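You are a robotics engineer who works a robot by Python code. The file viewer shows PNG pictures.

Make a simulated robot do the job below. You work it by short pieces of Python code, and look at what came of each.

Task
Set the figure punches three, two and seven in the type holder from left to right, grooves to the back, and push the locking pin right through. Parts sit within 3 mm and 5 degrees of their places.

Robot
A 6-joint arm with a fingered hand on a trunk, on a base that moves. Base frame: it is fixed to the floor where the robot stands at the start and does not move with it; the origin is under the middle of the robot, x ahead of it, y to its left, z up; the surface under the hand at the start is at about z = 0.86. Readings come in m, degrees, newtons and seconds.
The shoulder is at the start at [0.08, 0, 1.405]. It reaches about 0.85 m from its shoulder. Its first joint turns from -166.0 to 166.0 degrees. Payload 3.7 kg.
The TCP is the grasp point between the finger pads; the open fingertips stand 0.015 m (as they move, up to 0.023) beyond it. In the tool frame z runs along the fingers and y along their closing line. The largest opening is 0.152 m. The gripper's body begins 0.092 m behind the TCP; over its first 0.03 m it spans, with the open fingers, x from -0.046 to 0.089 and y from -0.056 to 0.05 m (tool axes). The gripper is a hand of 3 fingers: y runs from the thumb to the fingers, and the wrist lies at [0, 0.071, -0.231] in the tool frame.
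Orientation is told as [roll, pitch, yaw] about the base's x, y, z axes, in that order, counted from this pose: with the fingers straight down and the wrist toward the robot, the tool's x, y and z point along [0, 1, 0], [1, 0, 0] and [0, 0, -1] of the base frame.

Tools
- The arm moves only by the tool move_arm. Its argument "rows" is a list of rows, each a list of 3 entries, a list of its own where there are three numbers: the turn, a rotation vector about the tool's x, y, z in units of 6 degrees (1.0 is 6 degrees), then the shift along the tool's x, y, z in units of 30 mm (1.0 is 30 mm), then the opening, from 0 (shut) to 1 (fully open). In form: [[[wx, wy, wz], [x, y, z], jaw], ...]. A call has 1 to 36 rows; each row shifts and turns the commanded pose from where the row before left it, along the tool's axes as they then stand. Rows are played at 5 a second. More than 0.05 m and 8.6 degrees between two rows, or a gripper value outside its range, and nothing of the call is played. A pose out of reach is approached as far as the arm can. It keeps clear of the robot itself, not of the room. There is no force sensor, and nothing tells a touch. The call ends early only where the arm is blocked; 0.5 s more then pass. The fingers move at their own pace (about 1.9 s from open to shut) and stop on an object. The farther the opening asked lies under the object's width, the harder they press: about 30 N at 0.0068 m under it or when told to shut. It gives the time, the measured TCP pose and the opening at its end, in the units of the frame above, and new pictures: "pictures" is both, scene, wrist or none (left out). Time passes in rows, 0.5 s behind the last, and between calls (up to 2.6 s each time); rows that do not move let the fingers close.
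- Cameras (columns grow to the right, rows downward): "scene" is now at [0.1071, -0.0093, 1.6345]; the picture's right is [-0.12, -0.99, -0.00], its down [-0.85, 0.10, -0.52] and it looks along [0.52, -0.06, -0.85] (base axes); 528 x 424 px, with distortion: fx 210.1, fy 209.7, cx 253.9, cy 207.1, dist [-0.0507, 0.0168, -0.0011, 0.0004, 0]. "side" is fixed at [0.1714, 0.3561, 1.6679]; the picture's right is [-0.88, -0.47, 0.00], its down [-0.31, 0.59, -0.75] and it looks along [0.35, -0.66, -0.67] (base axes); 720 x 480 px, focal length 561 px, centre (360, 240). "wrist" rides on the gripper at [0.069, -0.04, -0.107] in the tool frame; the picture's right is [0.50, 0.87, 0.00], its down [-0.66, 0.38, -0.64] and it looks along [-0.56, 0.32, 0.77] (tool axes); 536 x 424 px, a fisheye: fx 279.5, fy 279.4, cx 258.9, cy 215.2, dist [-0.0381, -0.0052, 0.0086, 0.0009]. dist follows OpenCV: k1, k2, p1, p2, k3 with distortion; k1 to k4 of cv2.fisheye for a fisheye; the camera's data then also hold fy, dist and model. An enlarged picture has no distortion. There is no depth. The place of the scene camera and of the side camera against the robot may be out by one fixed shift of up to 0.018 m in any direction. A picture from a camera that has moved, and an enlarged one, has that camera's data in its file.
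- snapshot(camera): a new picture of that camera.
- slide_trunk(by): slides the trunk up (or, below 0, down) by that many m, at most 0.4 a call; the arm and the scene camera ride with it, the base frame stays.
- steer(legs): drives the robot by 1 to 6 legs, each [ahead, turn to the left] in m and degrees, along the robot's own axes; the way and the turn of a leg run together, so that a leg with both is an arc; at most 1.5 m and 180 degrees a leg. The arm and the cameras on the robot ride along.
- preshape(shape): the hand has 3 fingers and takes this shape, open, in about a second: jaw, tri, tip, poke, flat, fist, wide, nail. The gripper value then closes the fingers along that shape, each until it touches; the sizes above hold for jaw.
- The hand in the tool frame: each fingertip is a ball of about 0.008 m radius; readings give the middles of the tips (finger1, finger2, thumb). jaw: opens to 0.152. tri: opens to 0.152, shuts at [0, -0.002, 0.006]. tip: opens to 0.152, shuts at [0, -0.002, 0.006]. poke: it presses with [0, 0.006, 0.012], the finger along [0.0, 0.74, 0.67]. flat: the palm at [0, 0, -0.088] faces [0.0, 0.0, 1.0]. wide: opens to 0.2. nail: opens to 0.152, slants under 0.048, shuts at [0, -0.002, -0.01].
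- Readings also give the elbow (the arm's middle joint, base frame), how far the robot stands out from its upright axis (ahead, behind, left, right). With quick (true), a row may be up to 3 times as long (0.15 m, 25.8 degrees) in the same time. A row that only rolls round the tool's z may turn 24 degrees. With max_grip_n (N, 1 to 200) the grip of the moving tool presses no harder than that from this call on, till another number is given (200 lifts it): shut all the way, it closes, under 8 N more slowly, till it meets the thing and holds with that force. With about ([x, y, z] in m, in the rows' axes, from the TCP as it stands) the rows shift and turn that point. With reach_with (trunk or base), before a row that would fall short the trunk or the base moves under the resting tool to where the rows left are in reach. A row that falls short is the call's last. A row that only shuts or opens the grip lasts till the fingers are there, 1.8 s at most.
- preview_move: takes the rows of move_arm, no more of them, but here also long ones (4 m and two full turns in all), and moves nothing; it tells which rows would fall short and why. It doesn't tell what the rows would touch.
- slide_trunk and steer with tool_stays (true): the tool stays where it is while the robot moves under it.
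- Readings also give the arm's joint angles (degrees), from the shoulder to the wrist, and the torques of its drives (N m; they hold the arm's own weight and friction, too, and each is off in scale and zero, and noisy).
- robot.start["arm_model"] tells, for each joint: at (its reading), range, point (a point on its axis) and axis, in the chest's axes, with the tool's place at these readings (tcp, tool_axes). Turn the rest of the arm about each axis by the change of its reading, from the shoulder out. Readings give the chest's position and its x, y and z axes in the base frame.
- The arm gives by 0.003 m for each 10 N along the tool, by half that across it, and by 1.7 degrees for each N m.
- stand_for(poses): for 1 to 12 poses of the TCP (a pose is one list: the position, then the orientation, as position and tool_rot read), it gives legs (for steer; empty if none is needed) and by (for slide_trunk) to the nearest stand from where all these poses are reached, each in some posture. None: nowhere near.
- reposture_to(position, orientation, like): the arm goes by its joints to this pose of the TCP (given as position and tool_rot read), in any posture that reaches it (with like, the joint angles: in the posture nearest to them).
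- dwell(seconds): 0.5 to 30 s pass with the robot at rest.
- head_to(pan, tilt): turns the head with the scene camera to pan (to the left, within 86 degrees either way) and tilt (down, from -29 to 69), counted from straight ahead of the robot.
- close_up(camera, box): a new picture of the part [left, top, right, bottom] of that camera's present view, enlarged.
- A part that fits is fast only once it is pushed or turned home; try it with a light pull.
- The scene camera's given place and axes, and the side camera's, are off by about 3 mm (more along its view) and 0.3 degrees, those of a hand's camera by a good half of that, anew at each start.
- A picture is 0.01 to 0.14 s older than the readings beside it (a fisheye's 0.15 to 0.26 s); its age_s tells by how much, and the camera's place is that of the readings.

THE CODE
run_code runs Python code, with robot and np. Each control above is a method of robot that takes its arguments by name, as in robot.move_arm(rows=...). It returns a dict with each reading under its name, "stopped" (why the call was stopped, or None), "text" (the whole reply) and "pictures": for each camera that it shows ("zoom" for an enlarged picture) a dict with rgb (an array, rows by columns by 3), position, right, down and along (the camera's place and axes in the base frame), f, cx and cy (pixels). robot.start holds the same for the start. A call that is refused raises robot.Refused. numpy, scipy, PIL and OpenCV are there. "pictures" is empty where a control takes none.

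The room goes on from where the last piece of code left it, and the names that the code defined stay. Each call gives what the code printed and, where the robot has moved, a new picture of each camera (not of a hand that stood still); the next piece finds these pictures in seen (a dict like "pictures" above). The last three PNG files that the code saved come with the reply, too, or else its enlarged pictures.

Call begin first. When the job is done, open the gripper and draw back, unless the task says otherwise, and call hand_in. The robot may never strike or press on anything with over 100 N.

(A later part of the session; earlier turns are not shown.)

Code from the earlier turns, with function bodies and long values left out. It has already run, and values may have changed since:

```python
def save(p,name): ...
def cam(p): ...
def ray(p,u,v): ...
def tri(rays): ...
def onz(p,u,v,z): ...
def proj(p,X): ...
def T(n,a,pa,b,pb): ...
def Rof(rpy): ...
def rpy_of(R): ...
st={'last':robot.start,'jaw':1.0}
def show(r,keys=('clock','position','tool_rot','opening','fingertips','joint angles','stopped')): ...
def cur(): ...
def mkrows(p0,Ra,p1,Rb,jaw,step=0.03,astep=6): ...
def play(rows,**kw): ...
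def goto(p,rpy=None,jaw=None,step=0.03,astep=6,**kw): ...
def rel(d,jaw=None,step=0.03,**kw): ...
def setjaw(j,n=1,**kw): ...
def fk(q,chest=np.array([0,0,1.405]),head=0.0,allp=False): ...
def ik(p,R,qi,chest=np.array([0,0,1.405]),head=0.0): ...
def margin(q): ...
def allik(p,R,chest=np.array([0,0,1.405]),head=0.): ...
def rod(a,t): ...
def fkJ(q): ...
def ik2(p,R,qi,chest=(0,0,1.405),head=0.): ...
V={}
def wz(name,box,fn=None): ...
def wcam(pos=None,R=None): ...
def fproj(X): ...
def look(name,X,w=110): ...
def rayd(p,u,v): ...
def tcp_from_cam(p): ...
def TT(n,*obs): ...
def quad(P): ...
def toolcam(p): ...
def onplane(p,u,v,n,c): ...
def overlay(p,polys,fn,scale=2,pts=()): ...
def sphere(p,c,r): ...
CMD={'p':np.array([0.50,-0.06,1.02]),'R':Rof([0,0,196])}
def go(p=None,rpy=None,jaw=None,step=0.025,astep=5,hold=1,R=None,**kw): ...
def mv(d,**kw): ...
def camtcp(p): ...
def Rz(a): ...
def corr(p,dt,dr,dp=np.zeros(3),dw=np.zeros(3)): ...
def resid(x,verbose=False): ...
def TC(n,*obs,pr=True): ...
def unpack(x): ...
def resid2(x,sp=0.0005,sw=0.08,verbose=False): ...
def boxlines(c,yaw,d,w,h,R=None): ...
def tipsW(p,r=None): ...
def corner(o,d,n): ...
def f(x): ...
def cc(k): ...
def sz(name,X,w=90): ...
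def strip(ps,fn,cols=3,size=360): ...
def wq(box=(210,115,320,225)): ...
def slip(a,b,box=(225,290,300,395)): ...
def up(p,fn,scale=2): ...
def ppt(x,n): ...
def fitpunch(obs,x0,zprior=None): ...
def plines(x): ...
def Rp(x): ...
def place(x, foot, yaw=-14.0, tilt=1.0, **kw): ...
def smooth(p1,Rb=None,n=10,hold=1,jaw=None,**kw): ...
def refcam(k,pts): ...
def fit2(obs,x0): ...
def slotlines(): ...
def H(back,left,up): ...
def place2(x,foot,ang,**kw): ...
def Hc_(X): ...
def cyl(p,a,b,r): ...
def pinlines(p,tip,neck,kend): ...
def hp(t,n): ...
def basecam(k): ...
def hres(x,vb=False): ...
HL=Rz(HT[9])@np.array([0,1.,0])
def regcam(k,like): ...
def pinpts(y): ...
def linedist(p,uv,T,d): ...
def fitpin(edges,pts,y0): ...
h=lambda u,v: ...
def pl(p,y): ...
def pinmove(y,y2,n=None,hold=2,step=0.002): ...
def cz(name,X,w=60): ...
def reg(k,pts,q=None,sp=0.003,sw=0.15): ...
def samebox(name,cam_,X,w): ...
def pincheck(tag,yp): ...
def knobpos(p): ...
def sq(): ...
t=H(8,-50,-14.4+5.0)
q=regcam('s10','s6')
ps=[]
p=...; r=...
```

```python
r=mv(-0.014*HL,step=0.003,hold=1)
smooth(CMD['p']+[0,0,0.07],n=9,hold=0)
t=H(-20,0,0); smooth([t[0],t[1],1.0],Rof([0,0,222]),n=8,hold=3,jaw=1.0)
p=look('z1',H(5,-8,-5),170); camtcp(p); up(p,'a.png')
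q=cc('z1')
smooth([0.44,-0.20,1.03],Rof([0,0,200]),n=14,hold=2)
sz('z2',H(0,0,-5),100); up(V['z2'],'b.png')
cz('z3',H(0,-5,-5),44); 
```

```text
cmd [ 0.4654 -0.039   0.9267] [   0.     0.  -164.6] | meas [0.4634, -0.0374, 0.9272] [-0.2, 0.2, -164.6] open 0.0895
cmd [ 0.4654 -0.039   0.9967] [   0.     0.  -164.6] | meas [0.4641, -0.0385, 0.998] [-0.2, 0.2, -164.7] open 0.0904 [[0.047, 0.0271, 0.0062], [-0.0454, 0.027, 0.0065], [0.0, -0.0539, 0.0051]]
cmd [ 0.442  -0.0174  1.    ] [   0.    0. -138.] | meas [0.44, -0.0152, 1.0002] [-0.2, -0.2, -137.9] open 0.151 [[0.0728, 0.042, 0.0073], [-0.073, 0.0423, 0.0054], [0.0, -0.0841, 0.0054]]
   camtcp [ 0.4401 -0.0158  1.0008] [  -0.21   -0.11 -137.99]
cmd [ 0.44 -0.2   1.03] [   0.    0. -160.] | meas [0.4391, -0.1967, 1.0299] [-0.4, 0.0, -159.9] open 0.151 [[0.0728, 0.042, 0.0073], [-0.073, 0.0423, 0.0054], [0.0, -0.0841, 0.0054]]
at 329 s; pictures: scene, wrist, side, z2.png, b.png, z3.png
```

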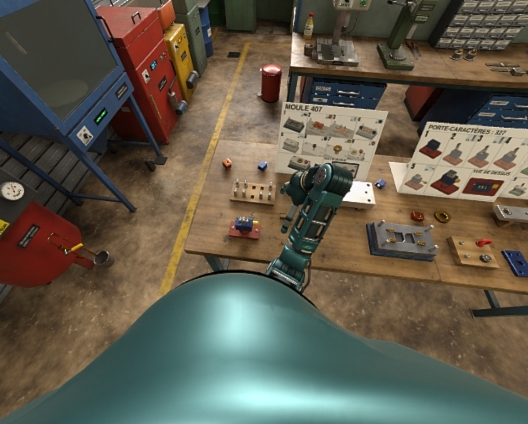

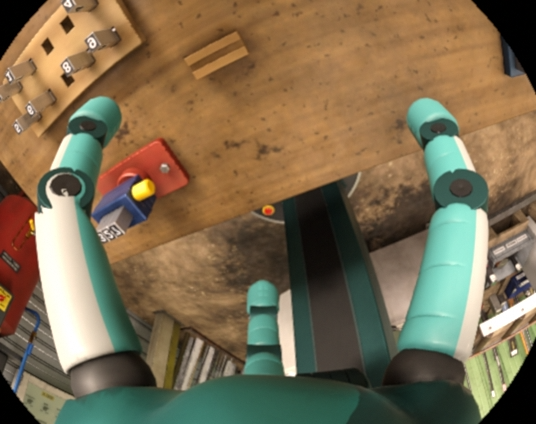

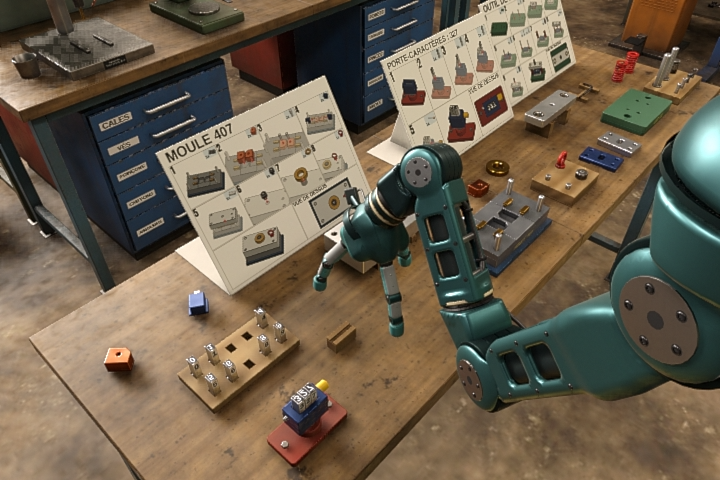

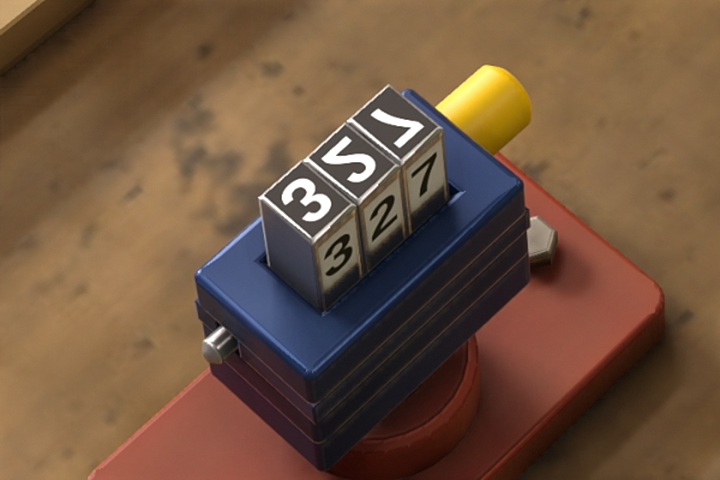

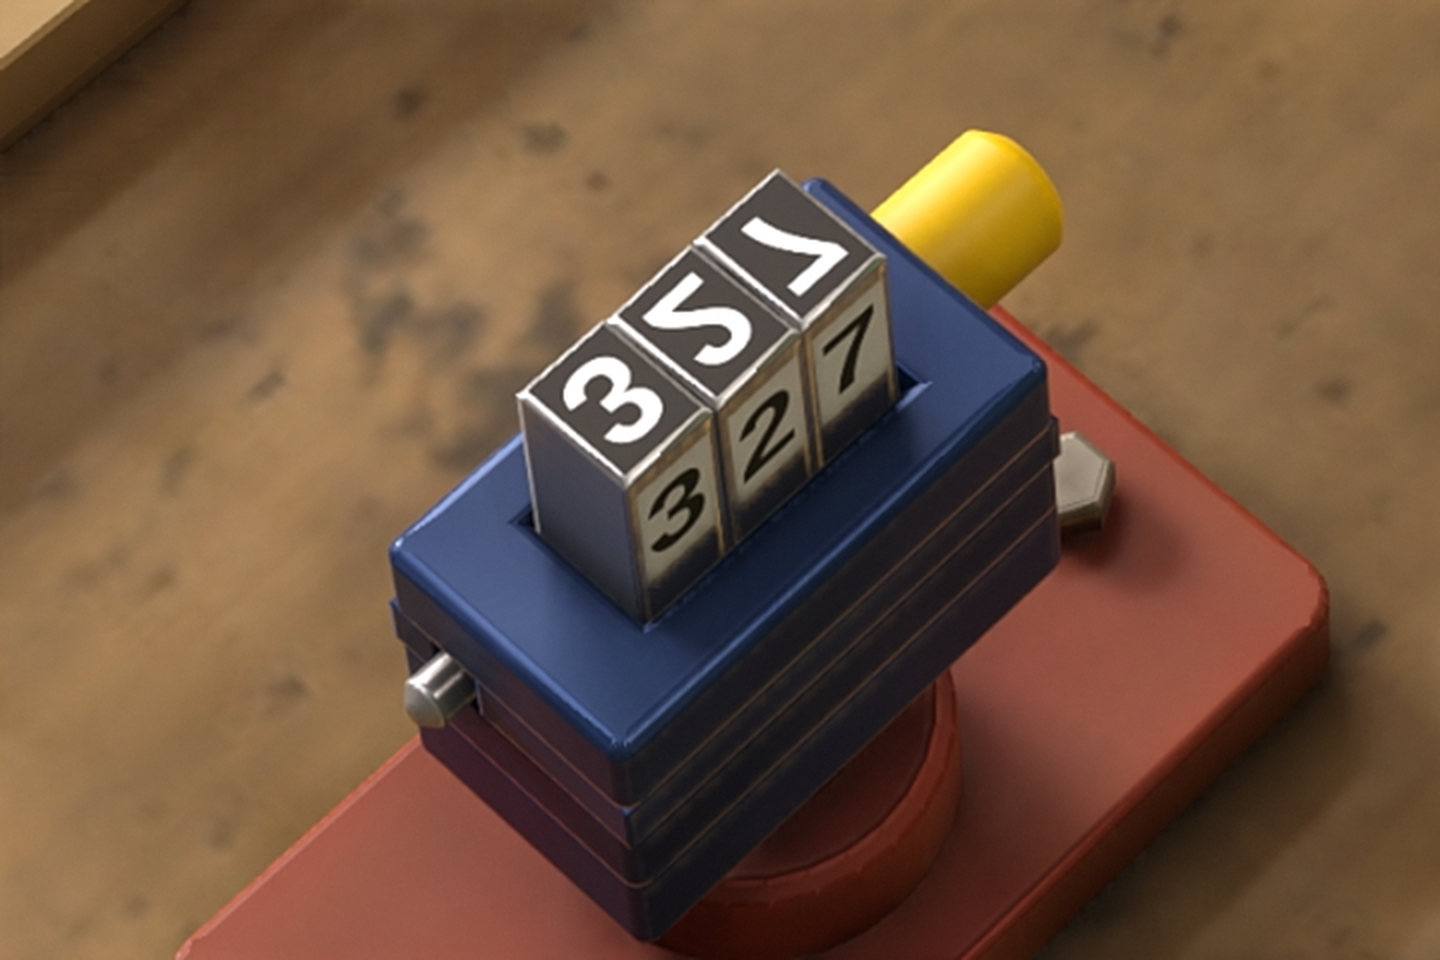

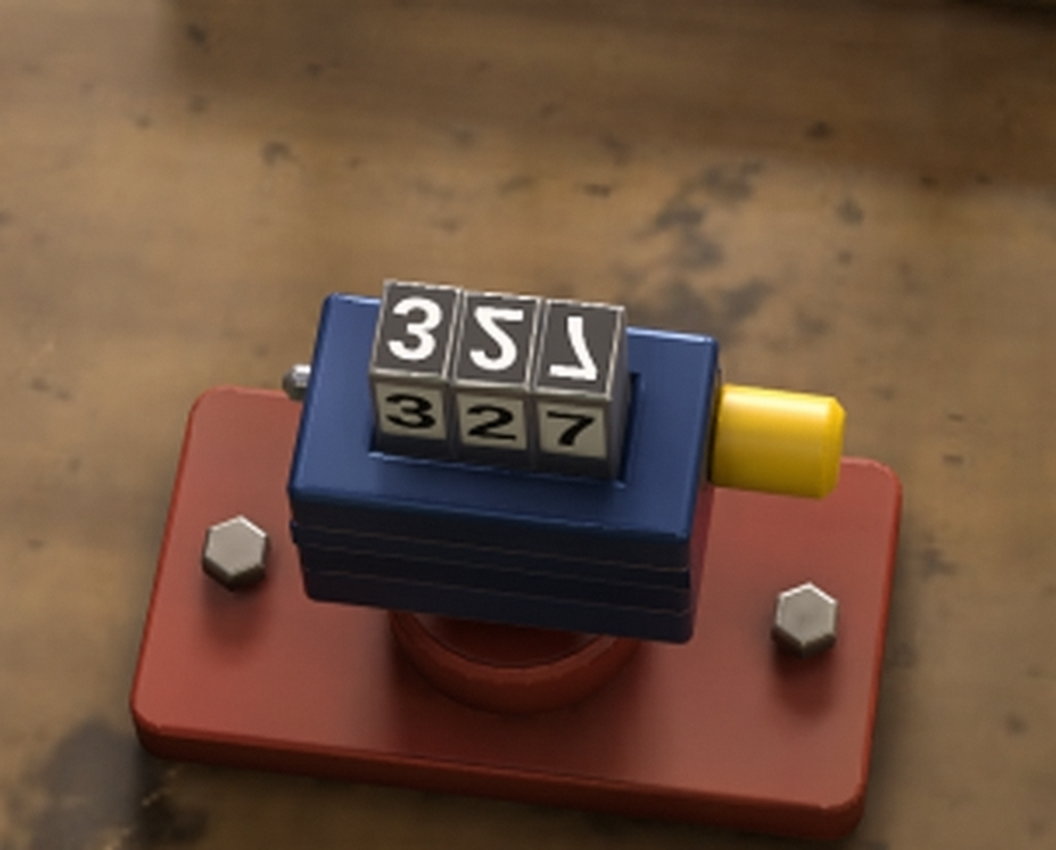

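```python
r=robot.dwell(seconds=2); st['last']=r; show(r)
q=cc('z1'); overlay(q,pl(q,[8,-31.55+69,-14.4,0,0]),'a.png')
r=robot.close_up(camera='side',box=[100,270,380,470]); save(r['pictures']['zoom'],'b.png')
```

```text
{'clock': 330.6, 'position': [0.4391, -0.1966, 1.0298], 'tool_rot': [-0.3, 0.0, -159.9], 'opening': 0.151, 'fingertips': [[0.0728, 0.042, 0.0073], [-0.073, 0.0423, 0.0054], [0.0, -0.0841, 0.0054]], 'joint angles': [37.2, 23.6, 0.0, 115.0, 35.3, -110.3, 143.8], 'stopped': None}
at 331 s; pictures: scene, wrist, side, a.png, b.png
```

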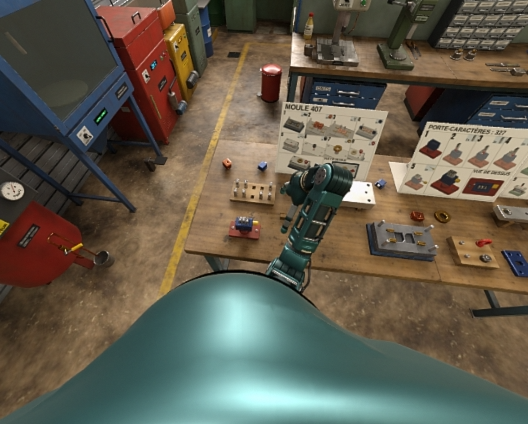

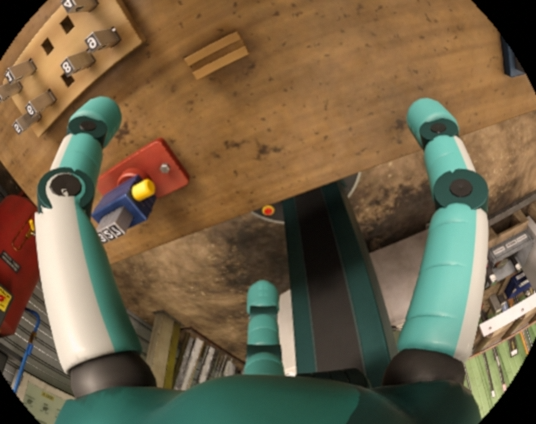

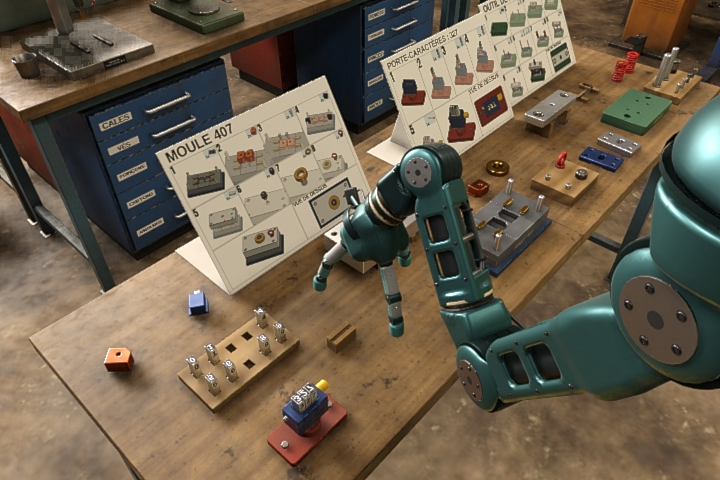

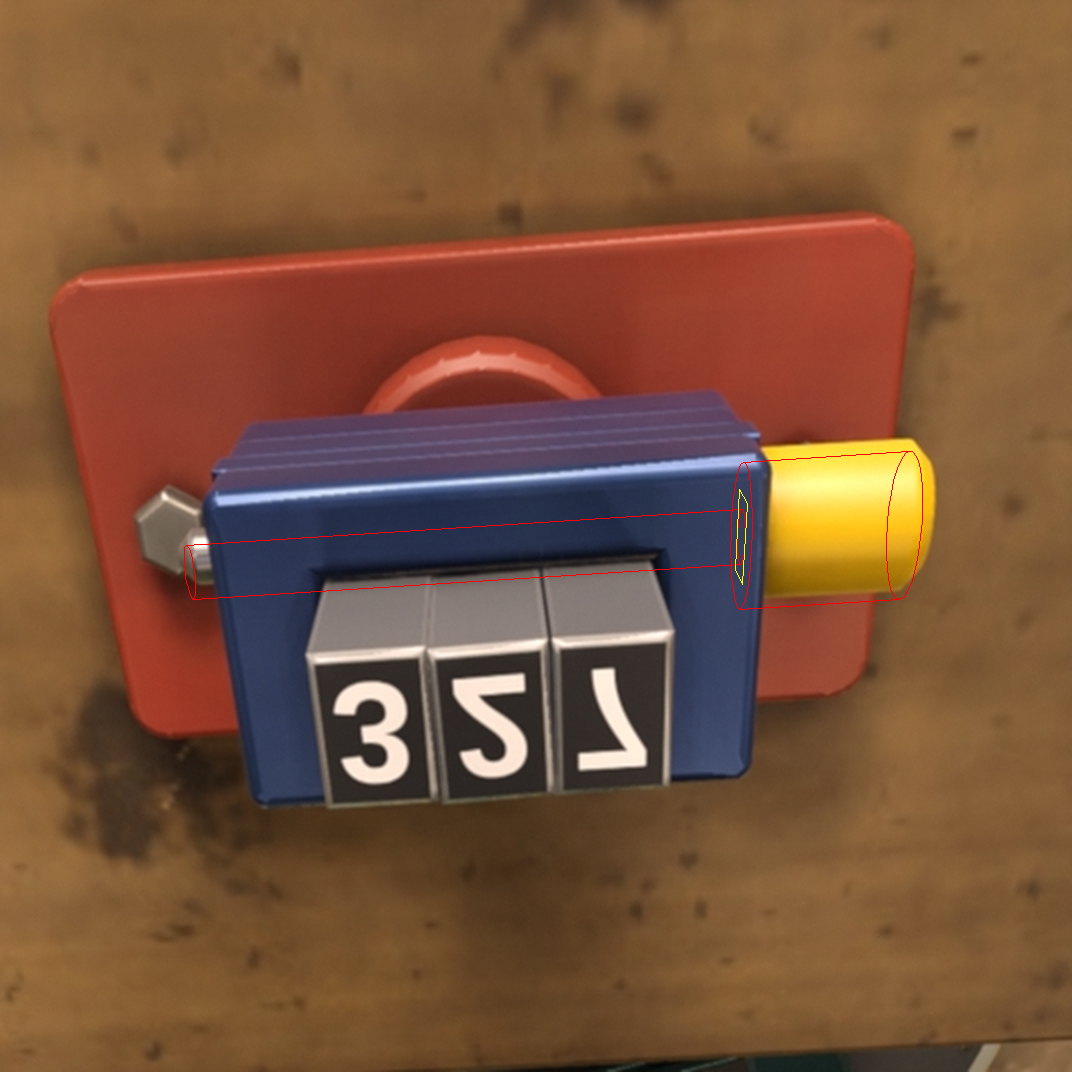

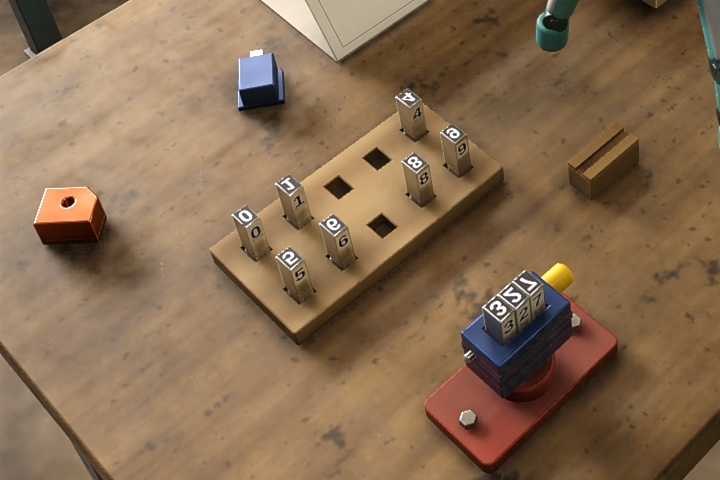

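Request:
hand_in()

```text
Handed in.
```

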